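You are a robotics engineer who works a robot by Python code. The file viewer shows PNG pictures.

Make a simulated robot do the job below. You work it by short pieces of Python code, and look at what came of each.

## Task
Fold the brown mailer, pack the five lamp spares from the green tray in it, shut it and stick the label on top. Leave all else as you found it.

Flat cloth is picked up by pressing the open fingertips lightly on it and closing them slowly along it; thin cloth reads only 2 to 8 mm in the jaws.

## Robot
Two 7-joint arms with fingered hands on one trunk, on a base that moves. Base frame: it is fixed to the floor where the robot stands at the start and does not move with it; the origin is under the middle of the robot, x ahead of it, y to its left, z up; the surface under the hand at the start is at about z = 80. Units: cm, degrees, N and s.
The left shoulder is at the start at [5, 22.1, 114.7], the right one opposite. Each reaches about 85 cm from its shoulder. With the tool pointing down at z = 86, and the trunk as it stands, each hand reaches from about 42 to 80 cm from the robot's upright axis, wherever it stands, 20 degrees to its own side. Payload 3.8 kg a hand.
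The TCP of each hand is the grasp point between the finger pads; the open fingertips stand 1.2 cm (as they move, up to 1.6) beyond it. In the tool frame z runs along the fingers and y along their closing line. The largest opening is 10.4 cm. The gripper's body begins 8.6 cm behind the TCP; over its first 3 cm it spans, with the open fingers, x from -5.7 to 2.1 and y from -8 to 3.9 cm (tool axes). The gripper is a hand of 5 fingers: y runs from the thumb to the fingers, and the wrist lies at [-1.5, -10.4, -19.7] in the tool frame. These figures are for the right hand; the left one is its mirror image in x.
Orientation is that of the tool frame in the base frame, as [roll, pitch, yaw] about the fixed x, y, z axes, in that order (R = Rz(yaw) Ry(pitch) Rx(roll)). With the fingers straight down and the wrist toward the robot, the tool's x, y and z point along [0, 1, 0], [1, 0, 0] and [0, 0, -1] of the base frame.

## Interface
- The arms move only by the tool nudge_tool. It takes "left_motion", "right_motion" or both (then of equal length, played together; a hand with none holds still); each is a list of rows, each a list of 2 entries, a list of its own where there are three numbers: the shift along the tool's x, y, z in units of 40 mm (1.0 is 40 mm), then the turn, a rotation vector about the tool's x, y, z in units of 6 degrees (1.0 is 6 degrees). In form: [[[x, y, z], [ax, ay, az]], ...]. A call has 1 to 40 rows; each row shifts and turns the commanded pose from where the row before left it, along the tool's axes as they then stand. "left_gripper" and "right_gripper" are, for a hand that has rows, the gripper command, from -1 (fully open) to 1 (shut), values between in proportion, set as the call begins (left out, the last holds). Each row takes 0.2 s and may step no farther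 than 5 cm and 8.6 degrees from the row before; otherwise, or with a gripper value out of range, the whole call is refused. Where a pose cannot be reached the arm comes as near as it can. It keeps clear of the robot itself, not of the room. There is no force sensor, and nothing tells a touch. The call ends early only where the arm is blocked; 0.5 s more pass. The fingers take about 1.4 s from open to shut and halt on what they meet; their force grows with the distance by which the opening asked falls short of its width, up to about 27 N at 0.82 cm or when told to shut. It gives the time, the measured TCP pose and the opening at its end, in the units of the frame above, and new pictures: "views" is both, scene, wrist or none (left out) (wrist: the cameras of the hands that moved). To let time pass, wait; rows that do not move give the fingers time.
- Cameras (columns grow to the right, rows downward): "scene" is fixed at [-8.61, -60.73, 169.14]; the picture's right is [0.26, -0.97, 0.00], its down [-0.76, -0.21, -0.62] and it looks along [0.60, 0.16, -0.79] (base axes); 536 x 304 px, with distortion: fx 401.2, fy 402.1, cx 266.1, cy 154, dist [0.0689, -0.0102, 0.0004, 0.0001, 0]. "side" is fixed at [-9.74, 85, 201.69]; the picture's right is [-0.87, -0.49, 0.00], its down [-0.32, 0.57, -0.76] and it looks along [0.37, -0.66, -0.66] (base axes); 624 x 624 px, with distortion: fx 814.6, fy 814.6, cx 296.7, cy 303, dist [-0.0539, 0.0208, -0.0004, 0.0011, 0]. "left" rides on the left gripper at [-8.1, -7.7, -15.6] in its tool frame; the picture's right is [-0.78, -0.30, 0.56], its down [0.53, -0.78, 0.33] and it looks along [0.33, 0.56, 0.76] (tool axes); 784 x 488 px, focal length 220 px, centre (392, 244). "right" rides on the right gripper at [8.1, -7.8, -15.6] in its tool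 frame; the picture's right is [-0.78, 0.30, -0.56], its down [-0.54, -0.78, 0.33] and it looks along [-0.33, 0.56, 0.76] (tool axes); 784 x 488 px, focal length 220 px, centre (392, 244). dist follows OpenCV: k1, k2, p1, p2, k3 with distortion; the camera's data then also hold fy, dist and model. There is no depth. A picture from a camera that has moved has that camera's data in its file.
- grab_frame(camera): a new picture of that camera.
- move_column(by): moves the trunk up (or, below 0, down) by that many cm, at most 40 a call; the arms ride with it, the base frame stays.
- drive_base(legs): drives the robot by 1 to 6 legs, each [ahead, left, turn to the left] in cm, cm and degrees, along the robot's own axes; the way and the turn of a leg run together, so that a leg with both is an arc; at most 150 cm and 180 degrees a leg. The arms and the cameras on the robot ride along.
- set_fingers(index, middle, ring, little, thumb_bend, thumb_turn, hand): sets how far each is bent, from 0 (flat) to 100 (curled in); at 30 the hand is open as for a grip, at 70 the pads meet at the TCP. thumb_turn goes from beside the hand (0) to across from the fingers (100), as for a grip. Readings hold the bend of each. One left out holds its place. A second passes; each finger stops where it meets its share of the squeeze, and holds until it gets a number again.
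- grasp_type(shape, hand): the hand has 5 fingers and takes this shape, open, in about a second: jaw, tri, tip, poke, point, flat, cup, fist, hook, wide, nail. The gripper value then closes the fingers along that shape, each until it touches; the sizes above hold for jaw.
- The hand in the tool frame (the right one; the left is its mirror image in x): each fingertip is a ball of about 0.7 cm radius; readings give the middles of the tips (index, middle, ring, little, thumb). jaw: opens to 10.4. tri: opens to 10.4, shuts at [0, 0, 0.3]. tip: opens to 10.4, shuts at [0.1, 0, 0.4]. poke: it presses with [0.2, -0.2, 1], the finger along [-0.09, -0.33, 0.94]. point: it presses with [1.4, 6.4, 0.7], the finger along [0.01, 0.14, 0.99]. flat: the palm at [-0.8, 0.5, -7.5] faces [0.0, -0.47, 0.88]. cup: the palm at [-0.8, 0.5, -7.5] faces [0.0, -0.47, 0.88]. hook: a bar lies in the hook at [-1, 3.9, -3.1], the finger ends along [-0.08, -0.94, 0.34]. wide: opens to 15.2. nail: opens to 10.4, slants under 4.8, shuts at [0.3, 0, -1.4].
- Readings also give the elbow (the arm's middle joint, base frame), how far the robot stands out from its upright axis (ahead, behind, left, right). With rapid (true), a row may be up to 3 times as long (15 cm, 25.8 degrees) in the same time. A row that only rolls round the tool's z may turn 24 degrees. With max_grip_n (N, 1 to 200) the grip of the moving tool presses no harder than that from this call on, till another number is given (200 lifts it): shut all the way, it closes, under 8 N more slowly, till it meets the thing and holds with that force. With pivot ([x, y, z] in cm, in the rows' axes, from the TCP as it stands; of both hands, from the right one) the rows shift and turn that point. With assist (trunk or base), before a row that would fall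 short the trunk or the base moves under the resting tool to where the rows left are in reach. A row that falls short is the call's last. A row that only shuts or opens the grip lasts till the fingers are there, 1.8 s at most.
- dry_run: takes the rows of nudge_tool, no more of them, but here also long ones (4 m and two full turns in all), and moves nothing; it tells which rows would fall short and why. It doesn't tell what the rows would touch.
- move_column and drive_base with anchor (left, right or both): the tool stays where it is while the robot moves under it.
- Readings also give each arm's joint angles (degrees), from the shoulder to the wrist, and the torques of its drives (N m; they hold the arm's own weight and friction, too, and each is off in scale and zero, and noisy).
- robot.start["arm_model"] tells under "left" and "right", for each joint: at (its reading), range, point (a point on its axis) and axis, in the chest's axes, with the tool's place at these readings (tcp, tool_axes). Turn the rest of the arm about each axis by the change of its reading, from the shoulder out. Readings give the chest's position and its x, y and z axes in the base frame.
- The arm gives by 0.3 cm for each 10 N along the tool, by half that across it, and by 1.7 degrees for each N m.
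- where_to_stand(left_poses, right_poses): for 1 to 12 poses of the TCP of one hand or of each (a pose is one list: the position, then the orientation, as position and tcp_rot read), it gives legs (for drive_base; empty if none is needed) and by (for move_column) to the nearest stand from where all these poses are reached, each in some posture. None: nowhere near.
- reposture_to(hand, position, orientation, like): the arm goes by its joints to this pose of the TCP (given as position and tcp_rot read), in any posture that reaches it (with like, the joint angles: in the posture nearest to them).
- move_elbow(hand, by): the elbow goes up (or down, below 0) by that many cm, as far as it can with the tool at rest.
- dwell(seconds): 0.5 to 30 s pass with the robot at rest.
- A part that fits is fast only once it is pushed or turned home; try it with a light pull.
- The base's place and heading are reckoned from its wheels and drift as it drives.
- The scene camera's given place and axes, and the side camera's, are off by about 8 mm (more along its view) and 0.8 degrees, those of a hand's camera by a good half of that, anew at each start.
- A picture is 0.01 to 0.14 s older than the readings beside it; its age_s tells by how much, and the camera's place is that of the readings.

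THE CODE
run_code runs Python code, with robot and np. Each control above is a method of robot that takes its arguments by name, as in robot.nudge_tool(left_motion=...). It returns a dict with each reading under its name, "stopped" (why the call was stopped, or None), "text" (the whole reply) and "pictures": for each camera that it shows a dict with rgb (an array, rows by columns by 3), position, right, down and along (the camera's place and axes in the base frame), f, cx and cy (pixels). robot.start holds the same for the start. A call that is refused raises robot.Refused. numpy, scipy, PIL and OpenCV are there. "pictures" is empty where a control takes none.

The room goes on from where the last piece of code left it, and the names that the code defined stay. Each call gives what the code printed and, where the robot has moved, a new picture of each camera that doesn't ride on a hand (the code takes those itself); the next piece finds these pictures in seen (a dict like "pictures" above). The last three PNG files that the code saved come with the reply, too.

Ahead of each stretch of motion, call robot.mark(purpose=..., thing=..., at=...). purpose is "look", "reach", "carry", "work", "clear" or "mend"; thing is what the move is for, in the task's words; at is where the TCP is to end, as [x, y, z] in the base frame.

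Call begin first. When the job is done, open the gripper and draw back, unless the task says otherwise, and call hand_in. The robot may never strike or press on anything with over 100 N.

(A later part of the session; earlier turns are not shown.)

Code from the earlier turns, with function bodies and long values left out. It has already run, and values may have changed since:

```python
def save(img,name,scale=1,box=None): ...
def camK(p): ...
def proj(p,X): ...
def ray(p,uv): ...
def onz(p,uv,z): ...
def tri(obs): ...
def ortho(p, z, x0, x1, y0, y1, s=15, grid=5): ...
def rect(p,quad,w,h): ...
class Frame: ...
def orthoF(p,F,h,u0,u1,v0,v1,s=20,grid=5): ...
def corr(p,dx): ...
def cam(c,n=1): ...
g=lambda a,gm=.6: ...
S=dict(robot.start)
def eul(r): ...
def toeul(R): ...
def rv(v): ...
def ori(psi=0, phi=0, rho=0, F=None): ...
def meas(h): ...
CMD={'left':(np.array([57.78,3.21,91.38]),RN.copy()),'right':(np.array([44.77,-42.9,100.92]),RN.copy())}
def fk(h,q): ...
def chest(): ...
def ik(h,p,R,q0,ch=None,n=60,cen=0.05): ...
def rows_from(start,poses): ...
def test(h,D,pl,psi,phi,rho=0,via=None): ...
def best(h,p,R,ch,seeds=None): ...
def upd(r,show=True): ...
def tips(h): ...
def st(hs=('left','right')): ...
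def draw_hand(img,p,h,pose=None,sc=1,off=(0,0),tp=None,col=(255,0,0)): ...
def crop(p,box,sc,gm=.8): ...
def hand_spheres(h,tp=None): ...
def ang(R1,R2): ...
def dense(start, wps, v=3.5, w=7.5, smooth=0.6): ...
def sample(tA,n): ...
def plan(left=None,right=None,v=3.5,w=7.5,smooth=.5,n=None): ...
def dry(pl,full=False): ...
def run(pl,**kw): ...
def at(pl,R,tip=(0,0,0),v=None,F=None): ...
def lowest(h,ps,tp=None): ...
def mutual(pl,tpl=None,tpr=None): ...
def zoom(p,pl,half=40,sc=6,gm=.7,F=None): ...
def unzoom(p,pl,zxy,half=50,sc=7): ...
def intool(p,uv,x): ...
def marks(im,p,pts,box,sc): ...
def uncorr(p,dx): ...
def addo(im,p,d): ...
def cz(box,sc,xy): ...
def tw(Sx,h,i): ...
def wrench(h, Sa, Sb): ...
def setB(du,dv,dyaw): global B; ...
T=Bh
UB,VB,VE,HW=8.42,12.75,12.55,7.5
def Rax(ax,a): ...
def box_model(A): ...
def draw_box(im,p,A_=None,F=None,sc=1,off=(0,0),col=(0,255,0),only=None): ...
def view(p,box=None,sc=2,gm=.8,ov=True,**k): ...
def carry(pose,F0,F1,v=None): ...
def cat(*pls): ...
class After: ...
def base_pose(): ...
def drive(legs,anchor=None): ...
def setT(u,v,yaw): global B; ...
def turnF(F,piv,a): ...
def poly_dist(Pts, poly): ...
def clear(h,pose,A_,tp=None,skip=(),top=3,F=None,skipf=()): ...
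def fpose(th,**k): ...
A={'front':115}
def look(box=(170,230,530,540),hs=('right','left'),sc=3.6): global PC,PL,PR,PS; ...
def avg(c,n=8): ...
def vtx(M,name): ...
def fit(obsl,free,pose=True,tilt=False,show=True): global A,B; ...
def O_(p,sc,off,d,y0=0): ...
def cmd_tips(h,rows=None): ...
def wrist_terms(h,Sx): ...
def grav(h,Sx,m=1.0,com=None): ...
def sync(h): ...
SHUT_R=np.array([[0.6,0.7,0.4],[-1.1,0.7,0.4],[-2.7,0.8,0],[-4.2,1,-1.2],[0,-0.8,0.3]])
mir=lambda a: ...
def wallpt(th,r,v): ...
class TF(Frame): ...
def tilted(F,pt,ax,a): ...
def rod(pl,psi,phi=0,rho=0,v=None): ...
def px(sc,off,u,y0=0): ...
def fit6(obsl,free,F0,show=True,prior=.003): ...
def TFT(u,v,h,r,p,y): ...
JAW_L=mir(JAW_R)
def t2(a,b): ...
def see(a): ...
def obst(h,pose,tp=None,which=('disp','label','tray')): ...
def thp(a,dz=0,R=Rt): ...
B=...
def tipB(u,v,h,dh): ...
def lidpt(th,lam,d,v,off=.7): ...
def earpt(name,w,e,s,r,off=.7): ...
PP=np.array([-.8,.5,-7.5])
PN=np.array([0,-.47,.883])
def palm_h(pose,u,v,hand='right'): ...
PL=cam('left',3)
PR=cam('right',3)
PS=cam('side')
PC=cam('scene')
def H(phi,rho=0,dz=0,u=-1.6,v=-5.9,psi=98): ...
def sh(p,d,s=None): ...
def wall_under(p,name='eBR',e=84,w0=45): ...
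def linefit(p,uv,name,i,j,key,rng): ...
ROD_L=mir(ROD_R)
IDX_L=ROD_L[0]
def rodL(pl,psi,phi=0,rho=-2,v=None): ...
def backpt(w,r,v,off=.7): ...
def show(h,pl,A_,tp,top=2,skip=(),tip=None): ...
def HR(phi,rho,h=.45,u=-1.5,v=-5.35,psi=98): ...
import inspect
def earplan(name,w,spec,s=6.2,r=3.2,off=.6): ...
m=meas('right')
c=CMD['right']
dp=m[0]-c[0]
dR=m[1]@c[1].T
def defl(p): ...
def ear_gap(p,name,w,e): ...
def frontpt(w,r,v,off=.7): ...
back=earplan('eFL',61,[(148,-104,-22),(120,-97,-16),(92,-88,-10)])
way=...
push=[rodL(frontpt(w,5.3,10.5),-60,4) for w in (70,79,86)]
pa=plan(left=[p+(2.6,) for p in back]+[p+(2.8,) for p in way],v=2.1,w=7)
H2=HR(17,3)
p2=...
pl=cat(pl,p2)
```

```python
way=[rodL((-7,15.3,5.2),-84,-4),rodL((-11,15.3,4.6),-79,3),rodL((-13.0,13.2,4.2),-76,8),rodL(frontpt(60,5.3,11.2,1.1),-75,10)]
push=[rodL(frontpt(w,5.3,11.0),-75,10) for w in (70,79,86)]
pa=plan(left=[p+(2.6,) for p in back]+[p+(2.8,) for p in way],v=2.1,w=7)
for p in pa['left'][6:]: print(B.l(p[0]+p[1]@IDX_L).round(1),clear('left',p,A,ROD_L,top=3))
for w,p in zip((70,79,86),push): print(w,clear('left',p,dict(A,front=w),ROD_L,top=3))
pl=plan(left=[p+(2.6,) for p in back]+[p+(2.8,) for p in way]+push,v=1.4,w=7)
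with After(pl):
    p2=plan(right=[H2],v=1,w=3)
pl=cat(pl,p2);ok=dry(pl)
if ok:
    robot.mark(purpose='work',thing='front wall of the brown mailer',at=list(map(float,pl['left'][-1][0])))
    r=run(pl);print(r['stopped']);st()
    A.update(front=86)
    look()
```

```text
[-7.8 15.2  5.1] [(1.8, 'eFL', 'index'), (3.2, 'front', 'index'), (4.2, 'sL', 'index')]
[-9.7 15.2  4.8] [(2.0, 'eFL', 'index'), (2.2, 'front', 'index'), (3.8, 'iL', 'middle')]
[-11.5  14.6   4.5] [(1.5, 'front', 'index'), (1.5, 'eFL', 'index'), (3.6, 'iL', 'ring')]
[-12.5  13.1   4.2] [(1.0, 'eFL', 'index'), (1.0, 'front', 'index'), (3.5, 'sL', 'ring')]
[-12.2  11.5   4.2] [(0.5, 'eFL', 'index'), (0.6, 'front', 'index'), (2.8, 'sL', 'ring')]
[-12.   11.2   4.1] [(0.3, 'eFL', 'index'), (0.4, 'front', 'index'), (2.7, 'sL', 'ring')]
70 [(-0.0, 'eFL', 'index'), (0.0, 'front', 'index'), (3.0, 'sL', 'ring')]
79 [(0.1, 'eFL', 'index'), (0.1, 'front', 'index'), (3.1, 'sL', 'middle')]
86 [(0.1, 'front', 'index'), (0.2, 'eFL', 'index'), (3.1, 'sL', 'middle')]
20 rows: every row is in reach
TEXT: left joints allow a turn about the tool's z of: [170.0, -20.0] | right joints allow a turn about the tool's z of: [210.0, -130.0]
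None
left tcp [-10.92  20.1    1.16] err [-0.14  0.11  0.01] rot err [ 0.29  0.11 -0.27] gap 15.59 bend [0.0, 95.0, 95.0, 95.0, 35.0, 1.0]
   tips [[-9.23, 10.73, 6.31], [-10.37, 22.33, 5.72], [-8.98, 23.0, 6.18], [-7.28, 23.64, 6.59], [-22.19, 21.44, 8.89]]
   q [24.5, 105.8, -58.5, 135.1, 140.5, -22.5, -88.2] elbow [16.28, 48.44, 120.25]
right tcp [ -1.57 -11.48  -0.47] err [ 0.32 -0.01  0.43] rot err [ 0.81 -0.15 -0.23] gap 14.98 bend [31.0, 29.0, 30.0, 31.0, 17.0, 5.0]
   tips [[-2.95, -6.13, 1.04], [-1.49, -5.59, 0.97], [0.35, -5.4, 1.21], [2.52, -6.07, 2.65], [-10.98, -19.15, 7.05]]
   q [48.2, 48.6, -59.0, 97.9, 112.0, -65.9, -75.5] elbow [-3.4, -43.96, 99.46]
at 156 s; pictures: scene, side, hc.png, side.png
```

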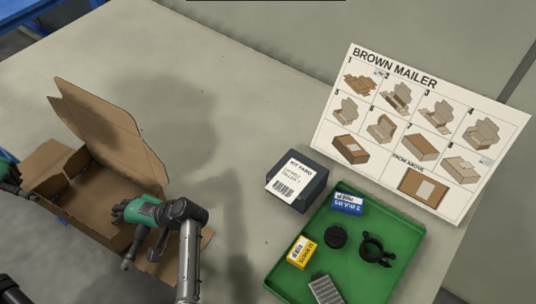

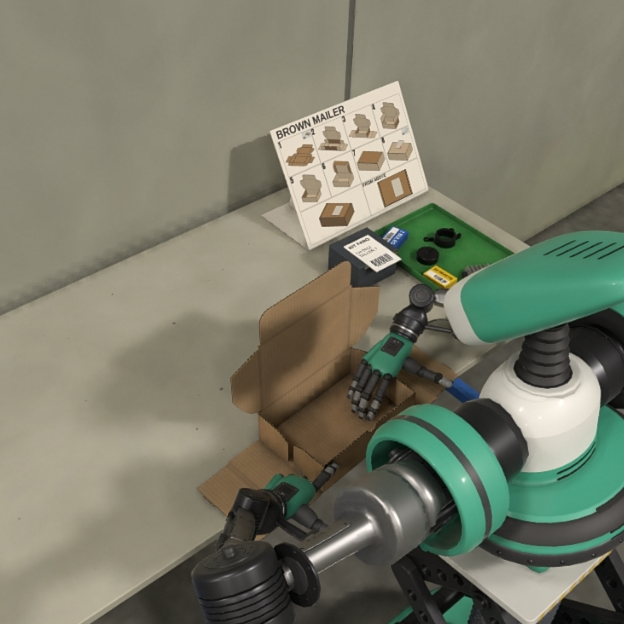

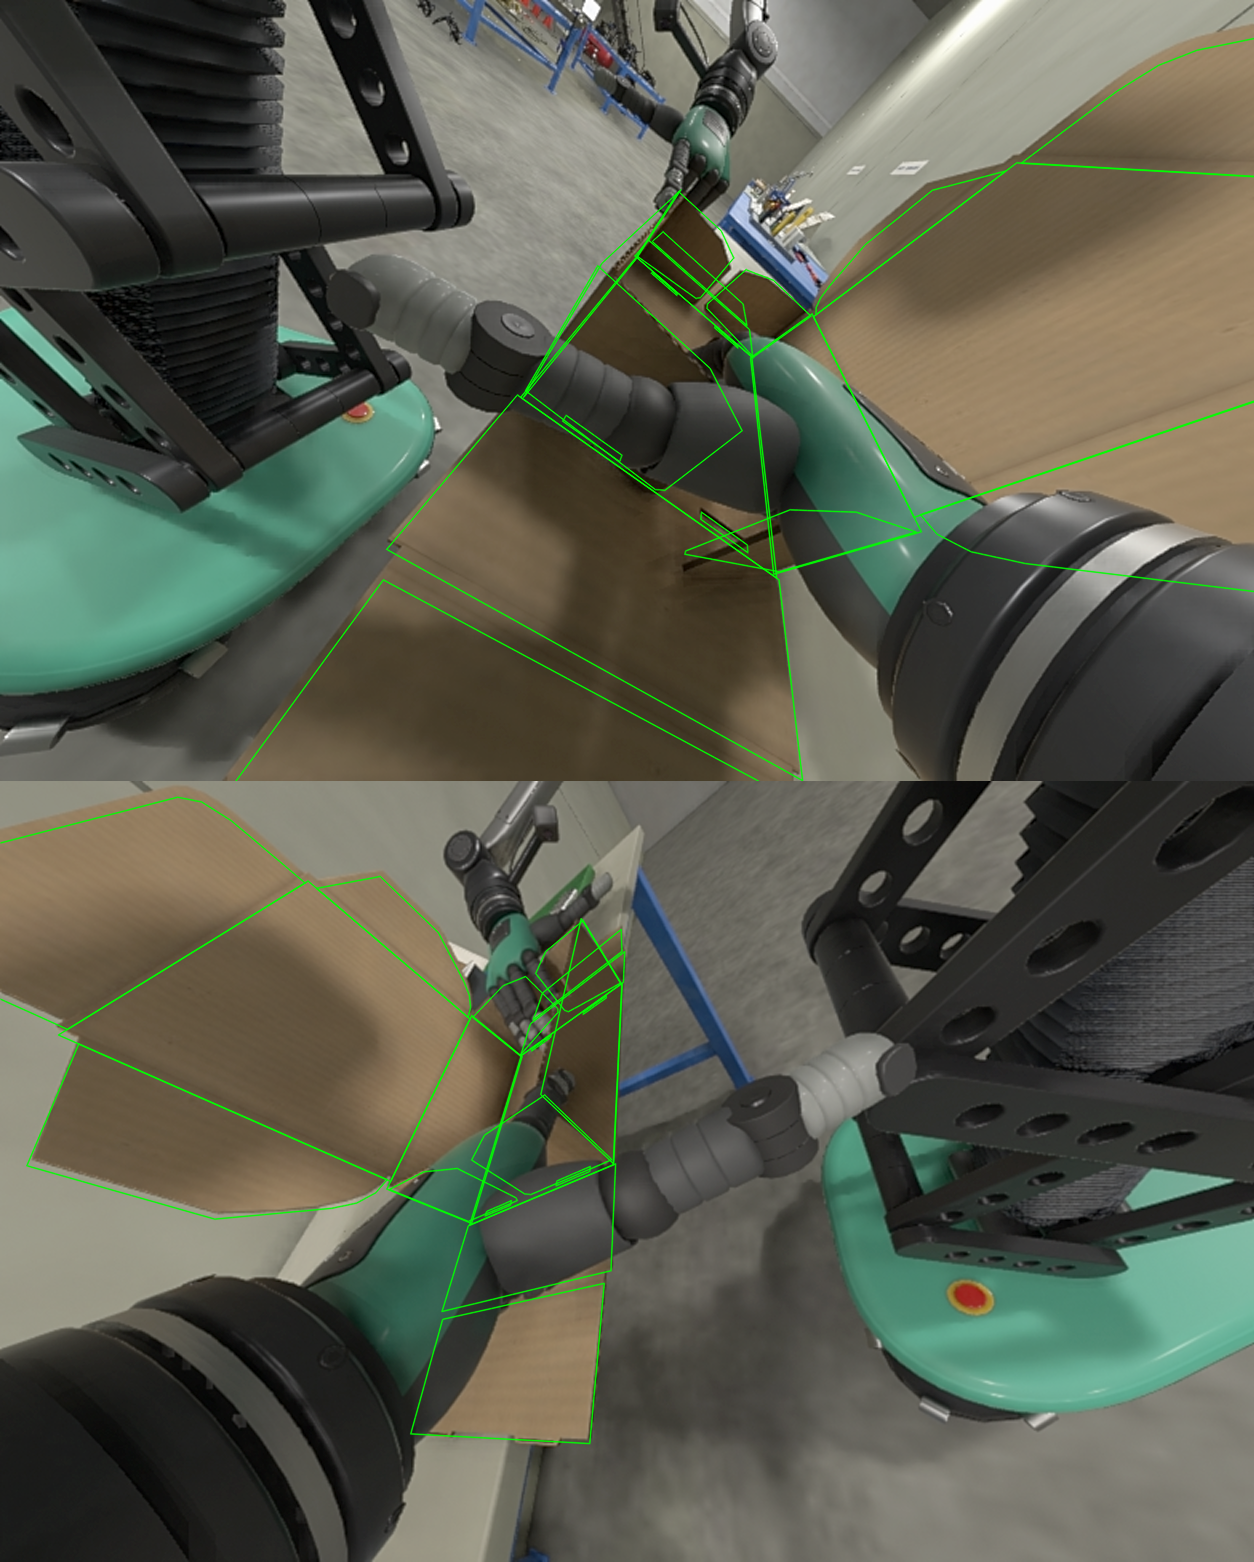

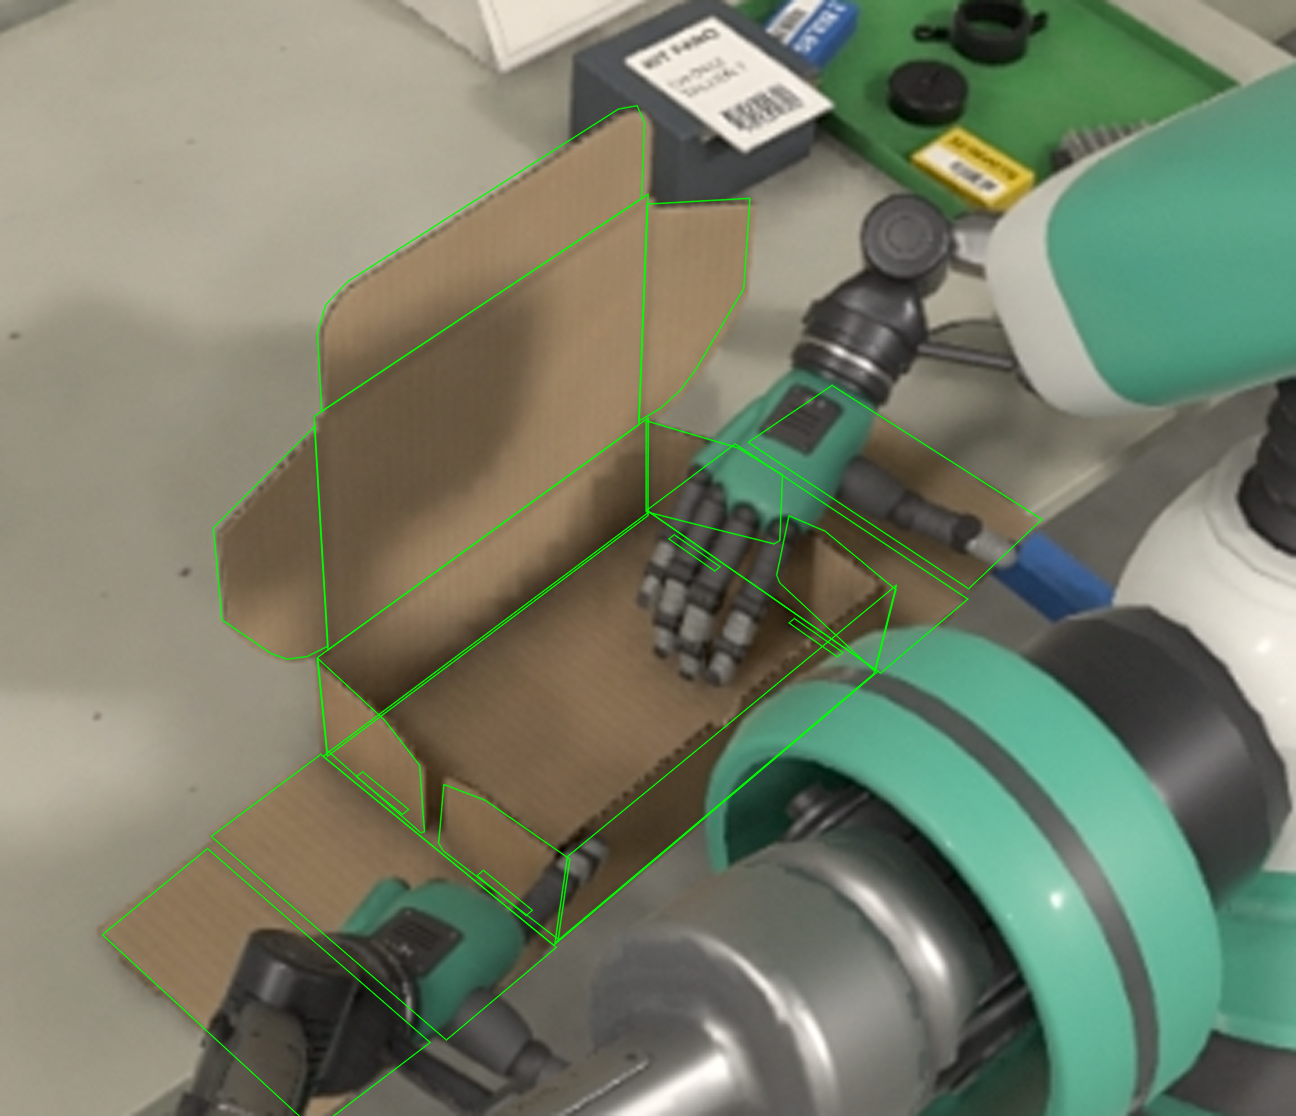

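```python
save(view(PS,(240,330,440,510),sc=6.4,ov=False),'a.png')
save(view(PR,(340,90,560,260),sc=5.8,ov=False,gm=.6),'b.png')
save(view(PC,(0,110,220,290),sc=5.8,ov=False,gm=.6),'c.png')
```

```text
at 156 s; pictures: a.png, b.png, c.png
```

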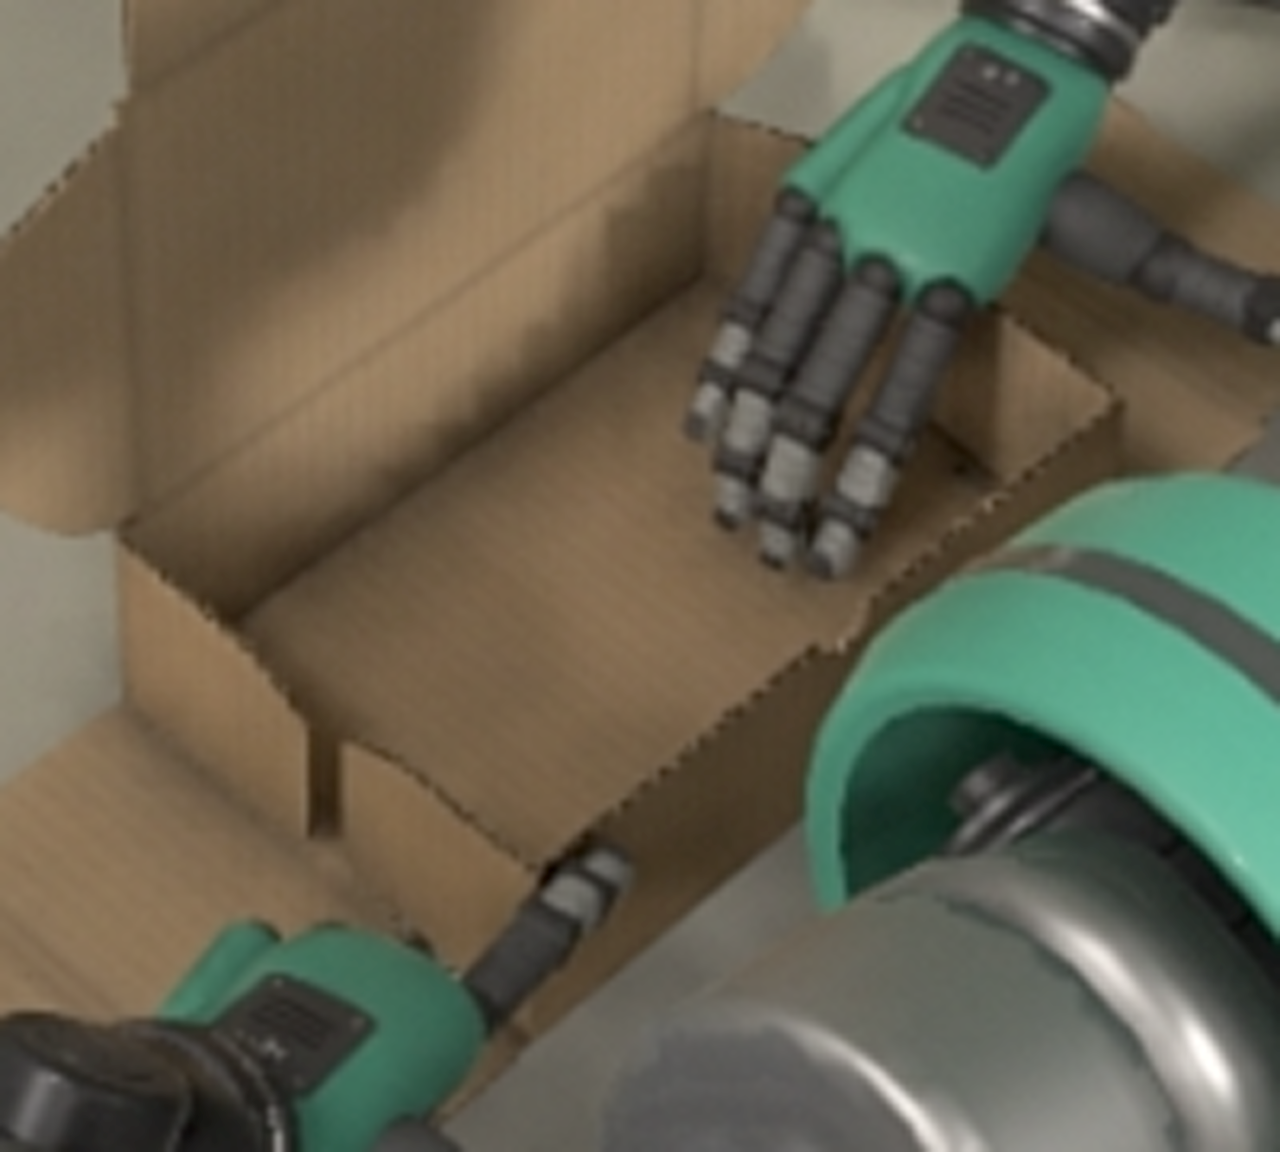

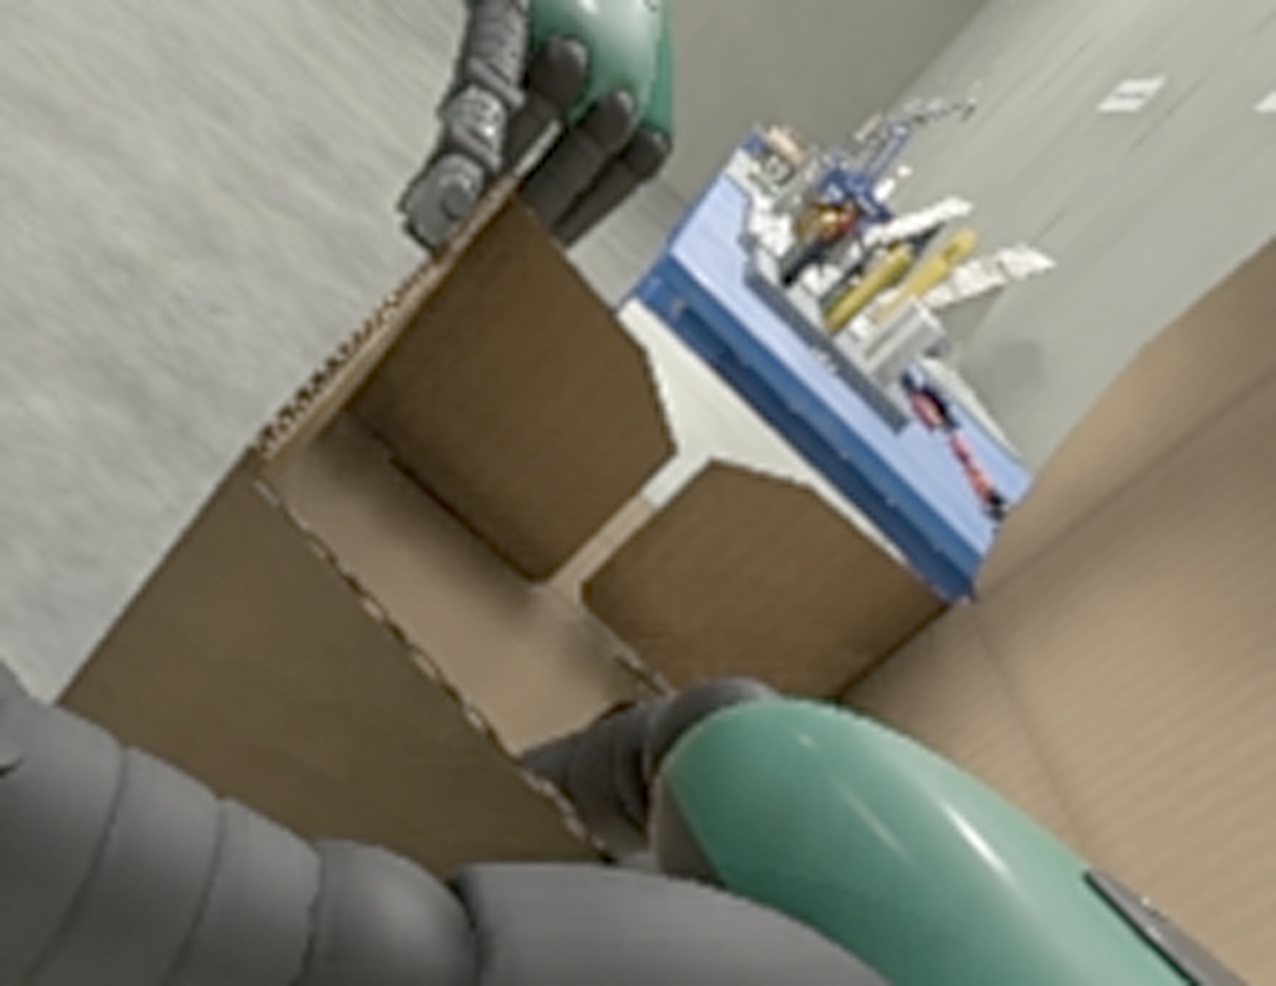

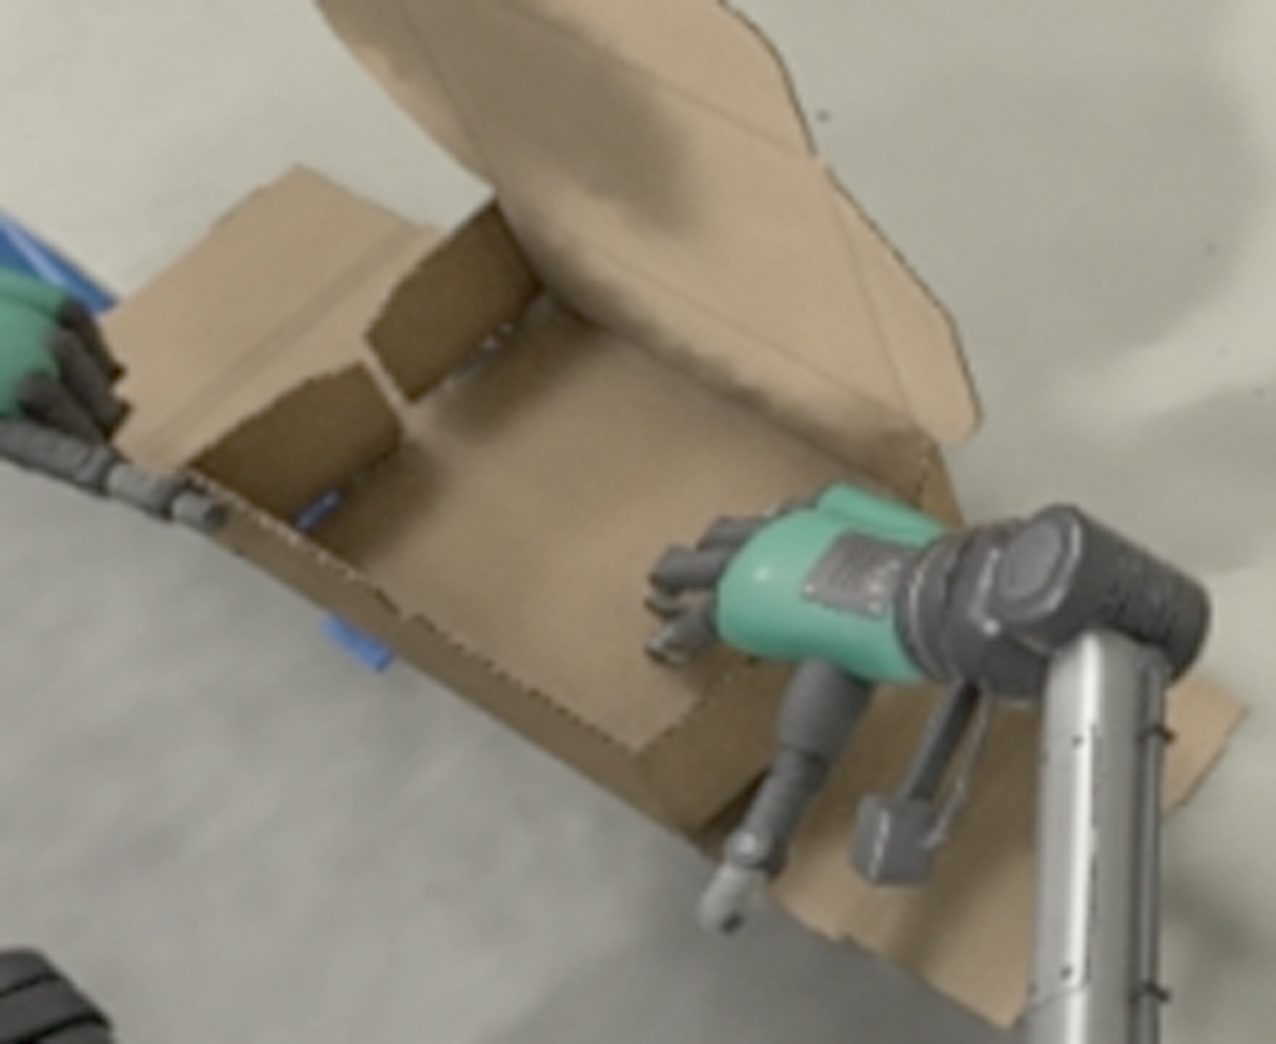

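```python
obs=O_(PS,6.4,(240,330),[(('eBL',3),(308,728)),(('eBL',2),(308,832)),(('eFL',3),(343,738)),(('eFL',2),(341,835)),(('front',3),(1117,402)),(('back',2),(122,528))])
obs+=O_(PR,5.8,(340,90),[(('eFL',3),(678,450)),(('eFL',4),(645,352)),(('eFL',2),(548,582)),(('eBL',3),(712,460)),(('eBL',4),(810,488)),(('eBL',2),(582,592)),(('front',3),(252,447)),(('front',2),(515,180))])
obs+=O_(PC,5.8,(0,110),[(('eFL',3),(362,362)),(('eBL',3),(365,337)),(('eBL',2),(410,400)),(('front',3),(637,755)),(('iL',2),(300,164)),(('iR',2),(1247,712))])
obs+=O_(PS,3.6,(170,230),[(('iL',2),(101,935)),(('lid',2),(315,415)),(('lid',3),(648,196))])
obs+=O_(PL,1.6,(0,0),[(('iL',2),(415,1430)),(('iL',3),(591,1440))],y0=781)
fit(obs,['front','back','eFL','eBL','lid'])
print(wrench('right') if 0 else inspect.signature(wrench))
```

```text
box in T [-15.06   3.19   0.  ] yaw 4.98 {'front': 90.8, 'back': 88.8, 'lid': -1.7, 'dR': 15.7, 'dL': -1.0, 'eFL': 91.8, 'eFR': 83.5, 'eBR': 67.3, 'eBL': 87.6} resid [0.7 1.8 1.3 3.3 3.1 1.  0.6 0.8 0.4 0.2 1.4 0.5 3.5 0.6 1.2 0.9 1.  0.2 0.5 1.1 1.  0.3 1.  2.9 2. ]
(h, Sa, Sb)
at 156 s; pictures: none, as the robot has not moved
```

```python
A.update(back=87.5,lid=-0.5,front=90.5,eFL=90)
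def tclear(h,pose,tp=None):
    C,r,nm=hand_spheres(h,tp);W=T.l(C@pose[1].T+pose[0])
    d=np.hypot(np.maximum(0,-19.3-W[:,0]),np.maximum(0,W[:,2]))-r;i=d.argmin();return (round(float(d[i]),1),nm[i])
def sidept(s,R,u,sv=1,off=.7):
    t=np.radians(s);return np.array([u,sv*(VB+R*np.cos(t)+off*np.sin(t)),.1+R*np.sin(t)-off*np.cos(t)])
way=[rodL((-11.2,13.5,5.4),-74,10),rodL((-12,20,2.2),-70,15),rodL((-10.8,24.6,-1.7),-66,20),rodL((-5.6,24.6,-1.9),-66,20)]
pa=plan(left=way,v=2.6,w=7)
for p in pa['left']: print(B.l(p[0]+p[1]@IDX_L).round(1),clear('left',p,A,ROD_L,top=2),tclear('left',p,ROD_L))
dry(pa)
lift=[(0,-5.6,-66,20),(15,-5.5,-68,21),(30,-4.5,-74,23),(45,-3.0,-82,25),(60,-1.8,-88,28),(72,-1.3,-90,30)]
lp=[rodL(sidept(s,11.9,u),psi,phi) for s,u,psi,phi in lift]
for (s,u,psi,phi),p in zip(lift,lp): print(s,clear('left',p,dict(A,sL=s),ROD_L,top=3),tclear('left',p,ROD_L))
with After(pa): pb=plan(left=lp,v=1.8,w=6)
dry(cat(pa,pb))
print(JAW_L,SHUT_R)
```

```text
[-9.7 11.4  5.3] [(0.7, 'front', 'index'), (0.8, 'eFL', 'index')] (6.0, 'little')
[-10.7  12.9   5.3] [(1.6, 'eFL', 'index'), (1.7, 'front', 'index')] (6.7, 'little')
[-11.4  15.    4.6] [(3.1, 'iL', 'ring'), (3.2, 'eFL', 'index')] (7.0, 'little')
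[-11.7  17.2   3.6] [(2.3, 'iL', 'little'), (2.4, 'iL', 'ring')] (7.0, 'little')
[-11.9  19.4   2.5] [(1.7, 'iL', 'little'), (2.3, 'iL', 'ring')] (7.2, 'little')
[-11.6  21.3   1.1] [(2.6, 'sL', 'index'), (2.6, 'iL', 'ring')] (7.1, 'little')
[-11.2  23.1  -0.5] [(2.5, 'iL', 'index'), (3.0, 'sL', 'index')] (7.0, 'little')
[-10.1  24.4  -1.6] [(2.0, 'iL', 'index'), (3.9, 'sL', 'index')] (6.2, 'little')
[-7.8 24.6 -1.8] [(0.7, 'iL', 'index'), (3.6, 'iL', 'middle')] (4.0, 'little')
[-6.  24.6 -1.9] [(-0.0, 'iL', 'index'), (3.4, 'iL', 'palm')] (2.1, 'little')
[-5.6 24.6 -1.9] [(-0.0, 'iL', 'index'), (3.3, 'iL', 'palm')] (1.8, 'little')
11 rows: every row is in reach
0 [(-0.8, 'iL', 'index'), (3.2, 'iL', 'middle'), (3.6, 'sL', 'index')] (1.8, 'little')
15 [(-0.1, 'iL', 'index'), (3.6, 'sL', 'index'), (3.8, 'iL', 'middle')] (1.6, 'little')
30 [(0.1, 'iL', 'index'), (3.6, 'sL', 'index'), (4.7, 'iL', 'middle')] (2.2, 'ring')
45 [(0.1, 'iL', 'index'), (3.6, 'sL', 'index'), (5.6, 'iL', 'middle')] (4.1, 'middle')
60 [(0.1, 'iL', 'index'), (3.6, 'sL', 'index'), (6.7, 'iL', 'middle')] (5.8, 'middle')
72 [(0.1, 'iL', 'index'), (3.6, 'sL', 'index'), (5.8, 'eFL', 'index')] (6.7, 'middle')
24 rows: every row is in reach
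[[-0.6  5.9  0.3]
 [ 1.1  5.9  0.4]
 [ 2.8  6.   0. ]
 [ 4.3  5.7 -1.9]
 [-0.  -6.   0.2]] [[ 0.6  0.7  0.4]
 [-1.1  0.7  0.4]
 [-2.7  0.8  0. ]
 [-4.2  1.  -1.2]
 [ 0.  -0.8  0.3]]
at 156 s; pictures: scene, side
```

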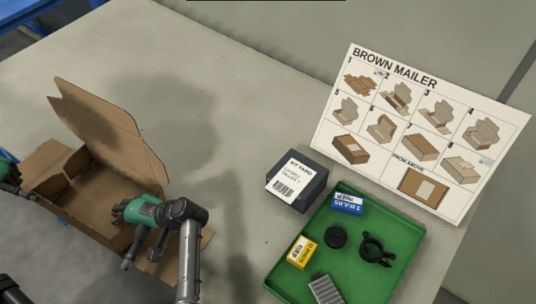

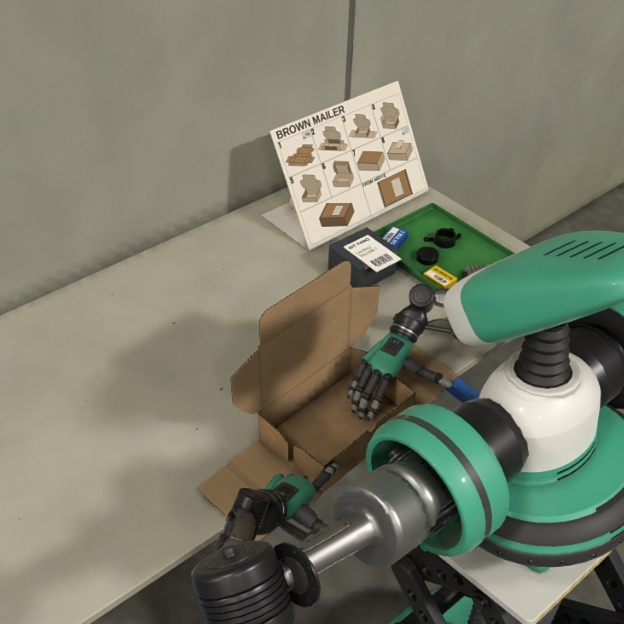

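```python
way=[rodL((-11.2,13.5,5.6),-74,10),rodL((-12.2,20,2.4),-70,15),rodL((-11.0,24.6,-2.3),-66,20),rodL((-5.8,24.6,-2.5),-66,20)]
pl=plan(left=[p+(2.8,) for p in way]+lp[:3],v=1.7,w=7)
if dry(pl):
    robot.mark(purpose='work',thing='left side wall of the brown mailer',at=list(map(float,pl['left'][-1][0])))
    r=run(pl);print(r['stopped']);st()
    A.update(sL=30)
    look()
```

```text
15 rows: every row is in reach
TEXT: left joints allow a turn about the tool's z of: [110.0, -90.0]
None
left tcp [-5.38 31.29 -0.69] err [ 0.26  0.05 -0.02] rot err [ 0.05 -0.13 -0.06] gap 15.2 bend [0.0, 95.0, 95.0, 95.0, 35.0, 1.0]
   tips [[-4.26, 23.41, 5.32], [-5.15, 34.49, 3.29], [-3.8, 35.28, 3.68], [-2.14, 36.03, 4.03], [-17.14, 33.99, 5.84]]
   q [99.5, 102.6, -127.5, 104.7, 154.7, -54.1, -111.4] elbow [12.68, 49.99, 112.45]
right tcp [ -1.45 -11.39  -0.47] err [0.32 0.   0.43] rot err [ 0.81 -0.14 -0.23] gap 14.98 bend [31.0, 29.0, 30.0, 31.0, 17.0, 5.0]
   tips [[-2.86, -6.05, 1.04], [-1.4, -5.5, 0.97], [0.44, -5.3, 1.21], [2.61, -5.96, 2.65], [-10.83, -19.1, 7.05]]
   q [47.9, 48.7, -58.3, 98.4, 111.6, -66.2, -75.1] elbow [-3.49, -44.19, 99.02]
at 160 s; pictures: scene, side, hc.png, side.png
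```

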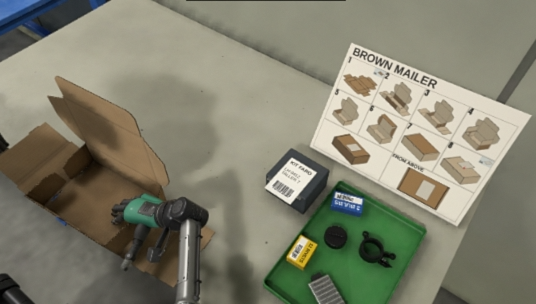

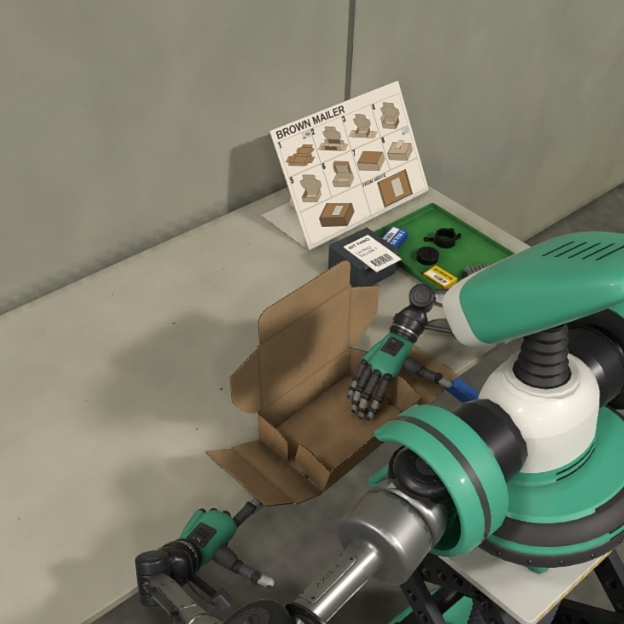

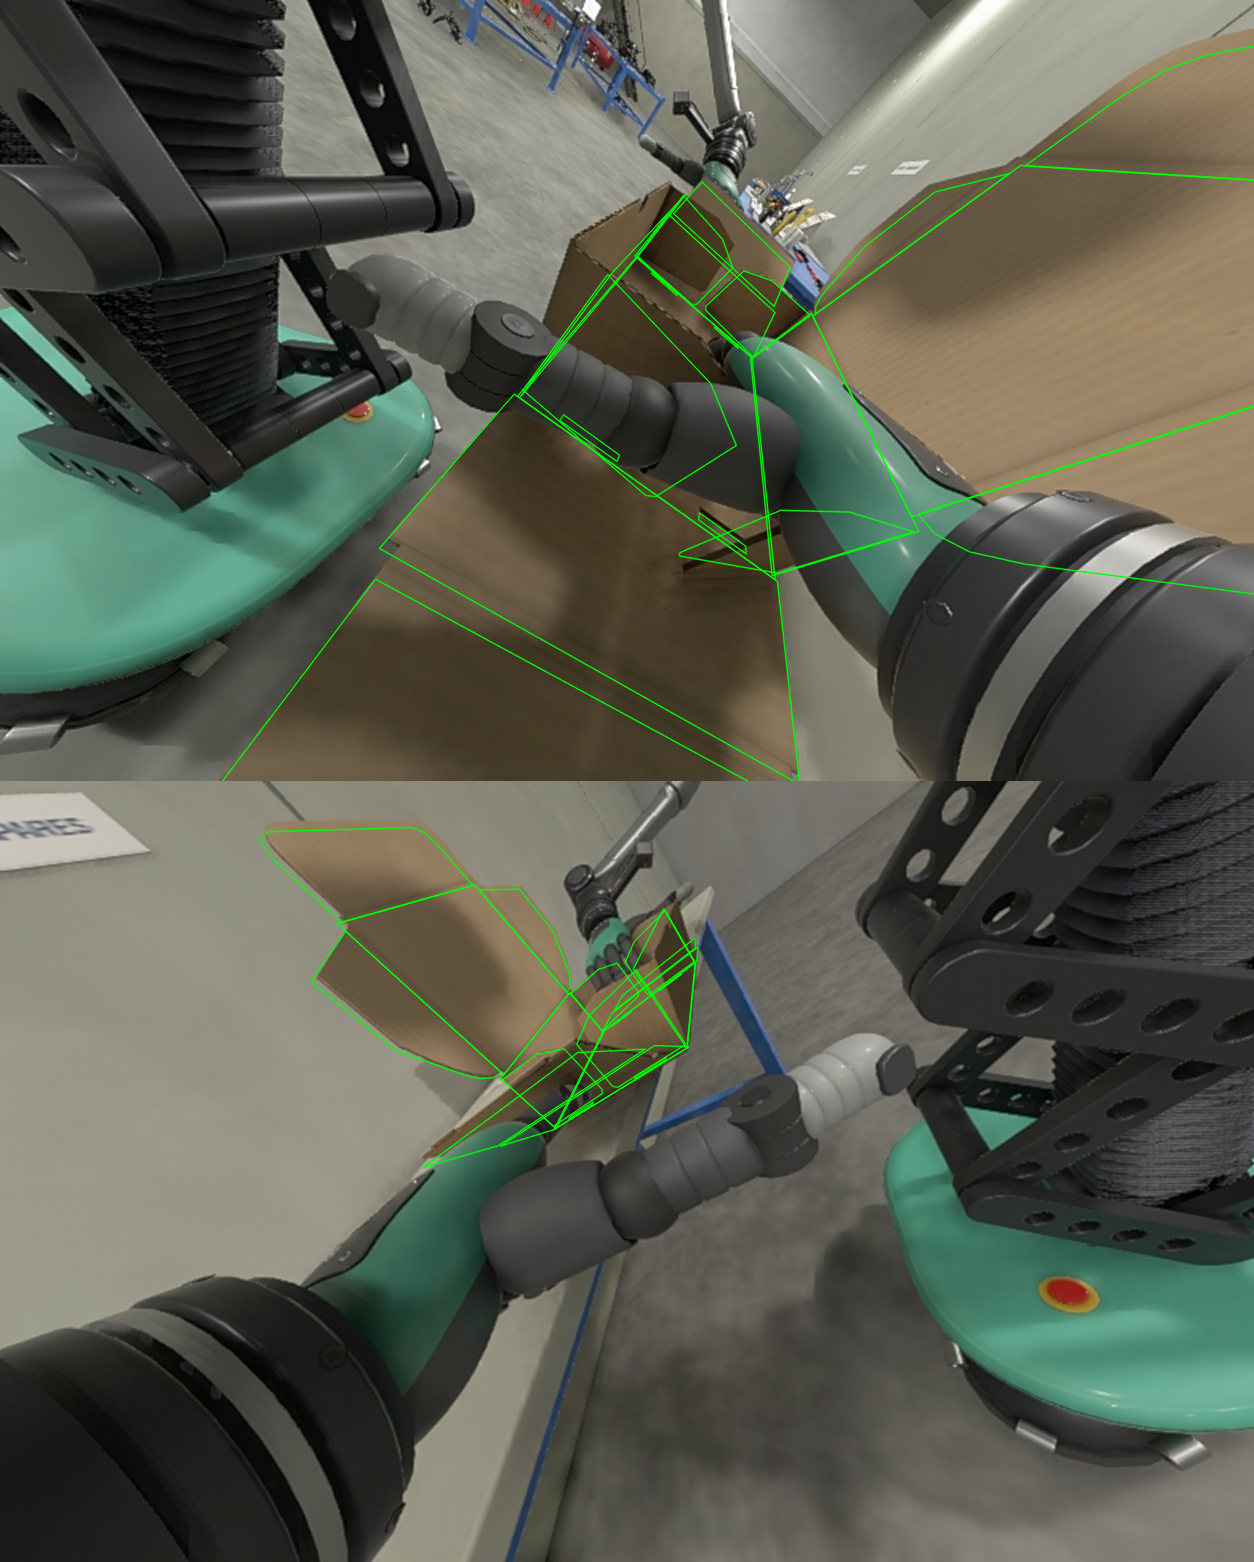

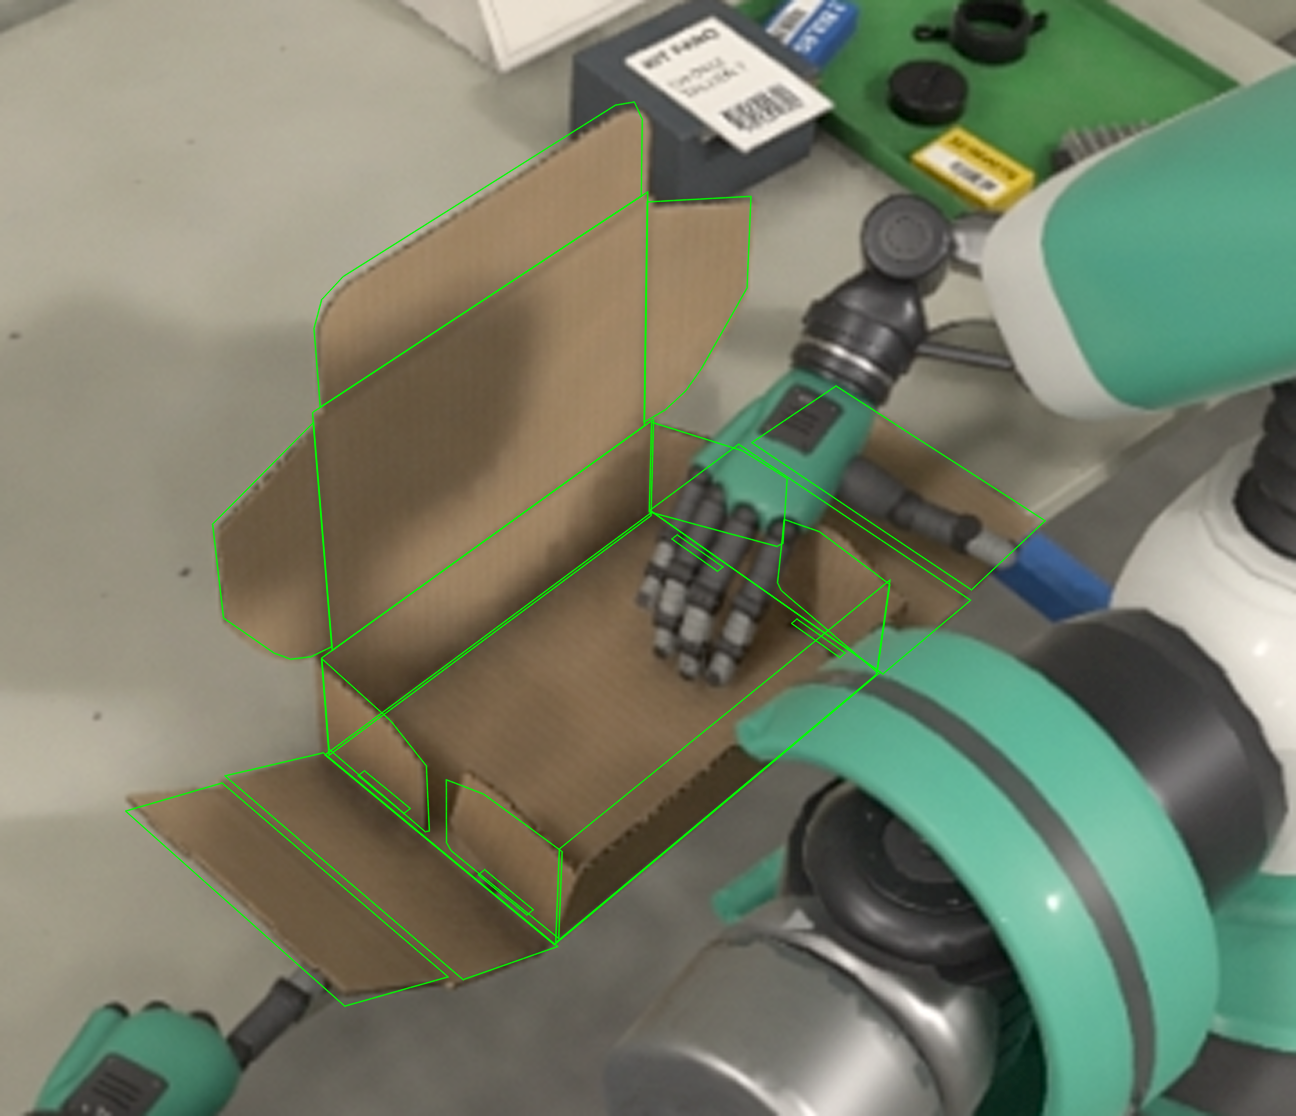

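```python
save(view(PS,(240,330,440,510),sc=6.4,ov=False),'a.png')
save(view(PR,(310,90,560,340),sc=5,ov=False,gm=.55),'b.png')
save(view(PC,(0,110,220,290),sc=5.8,ov=False,gm=.6),'c.png')
```

```text
at 160 s; pictures: a.png, b.png, c.png
```

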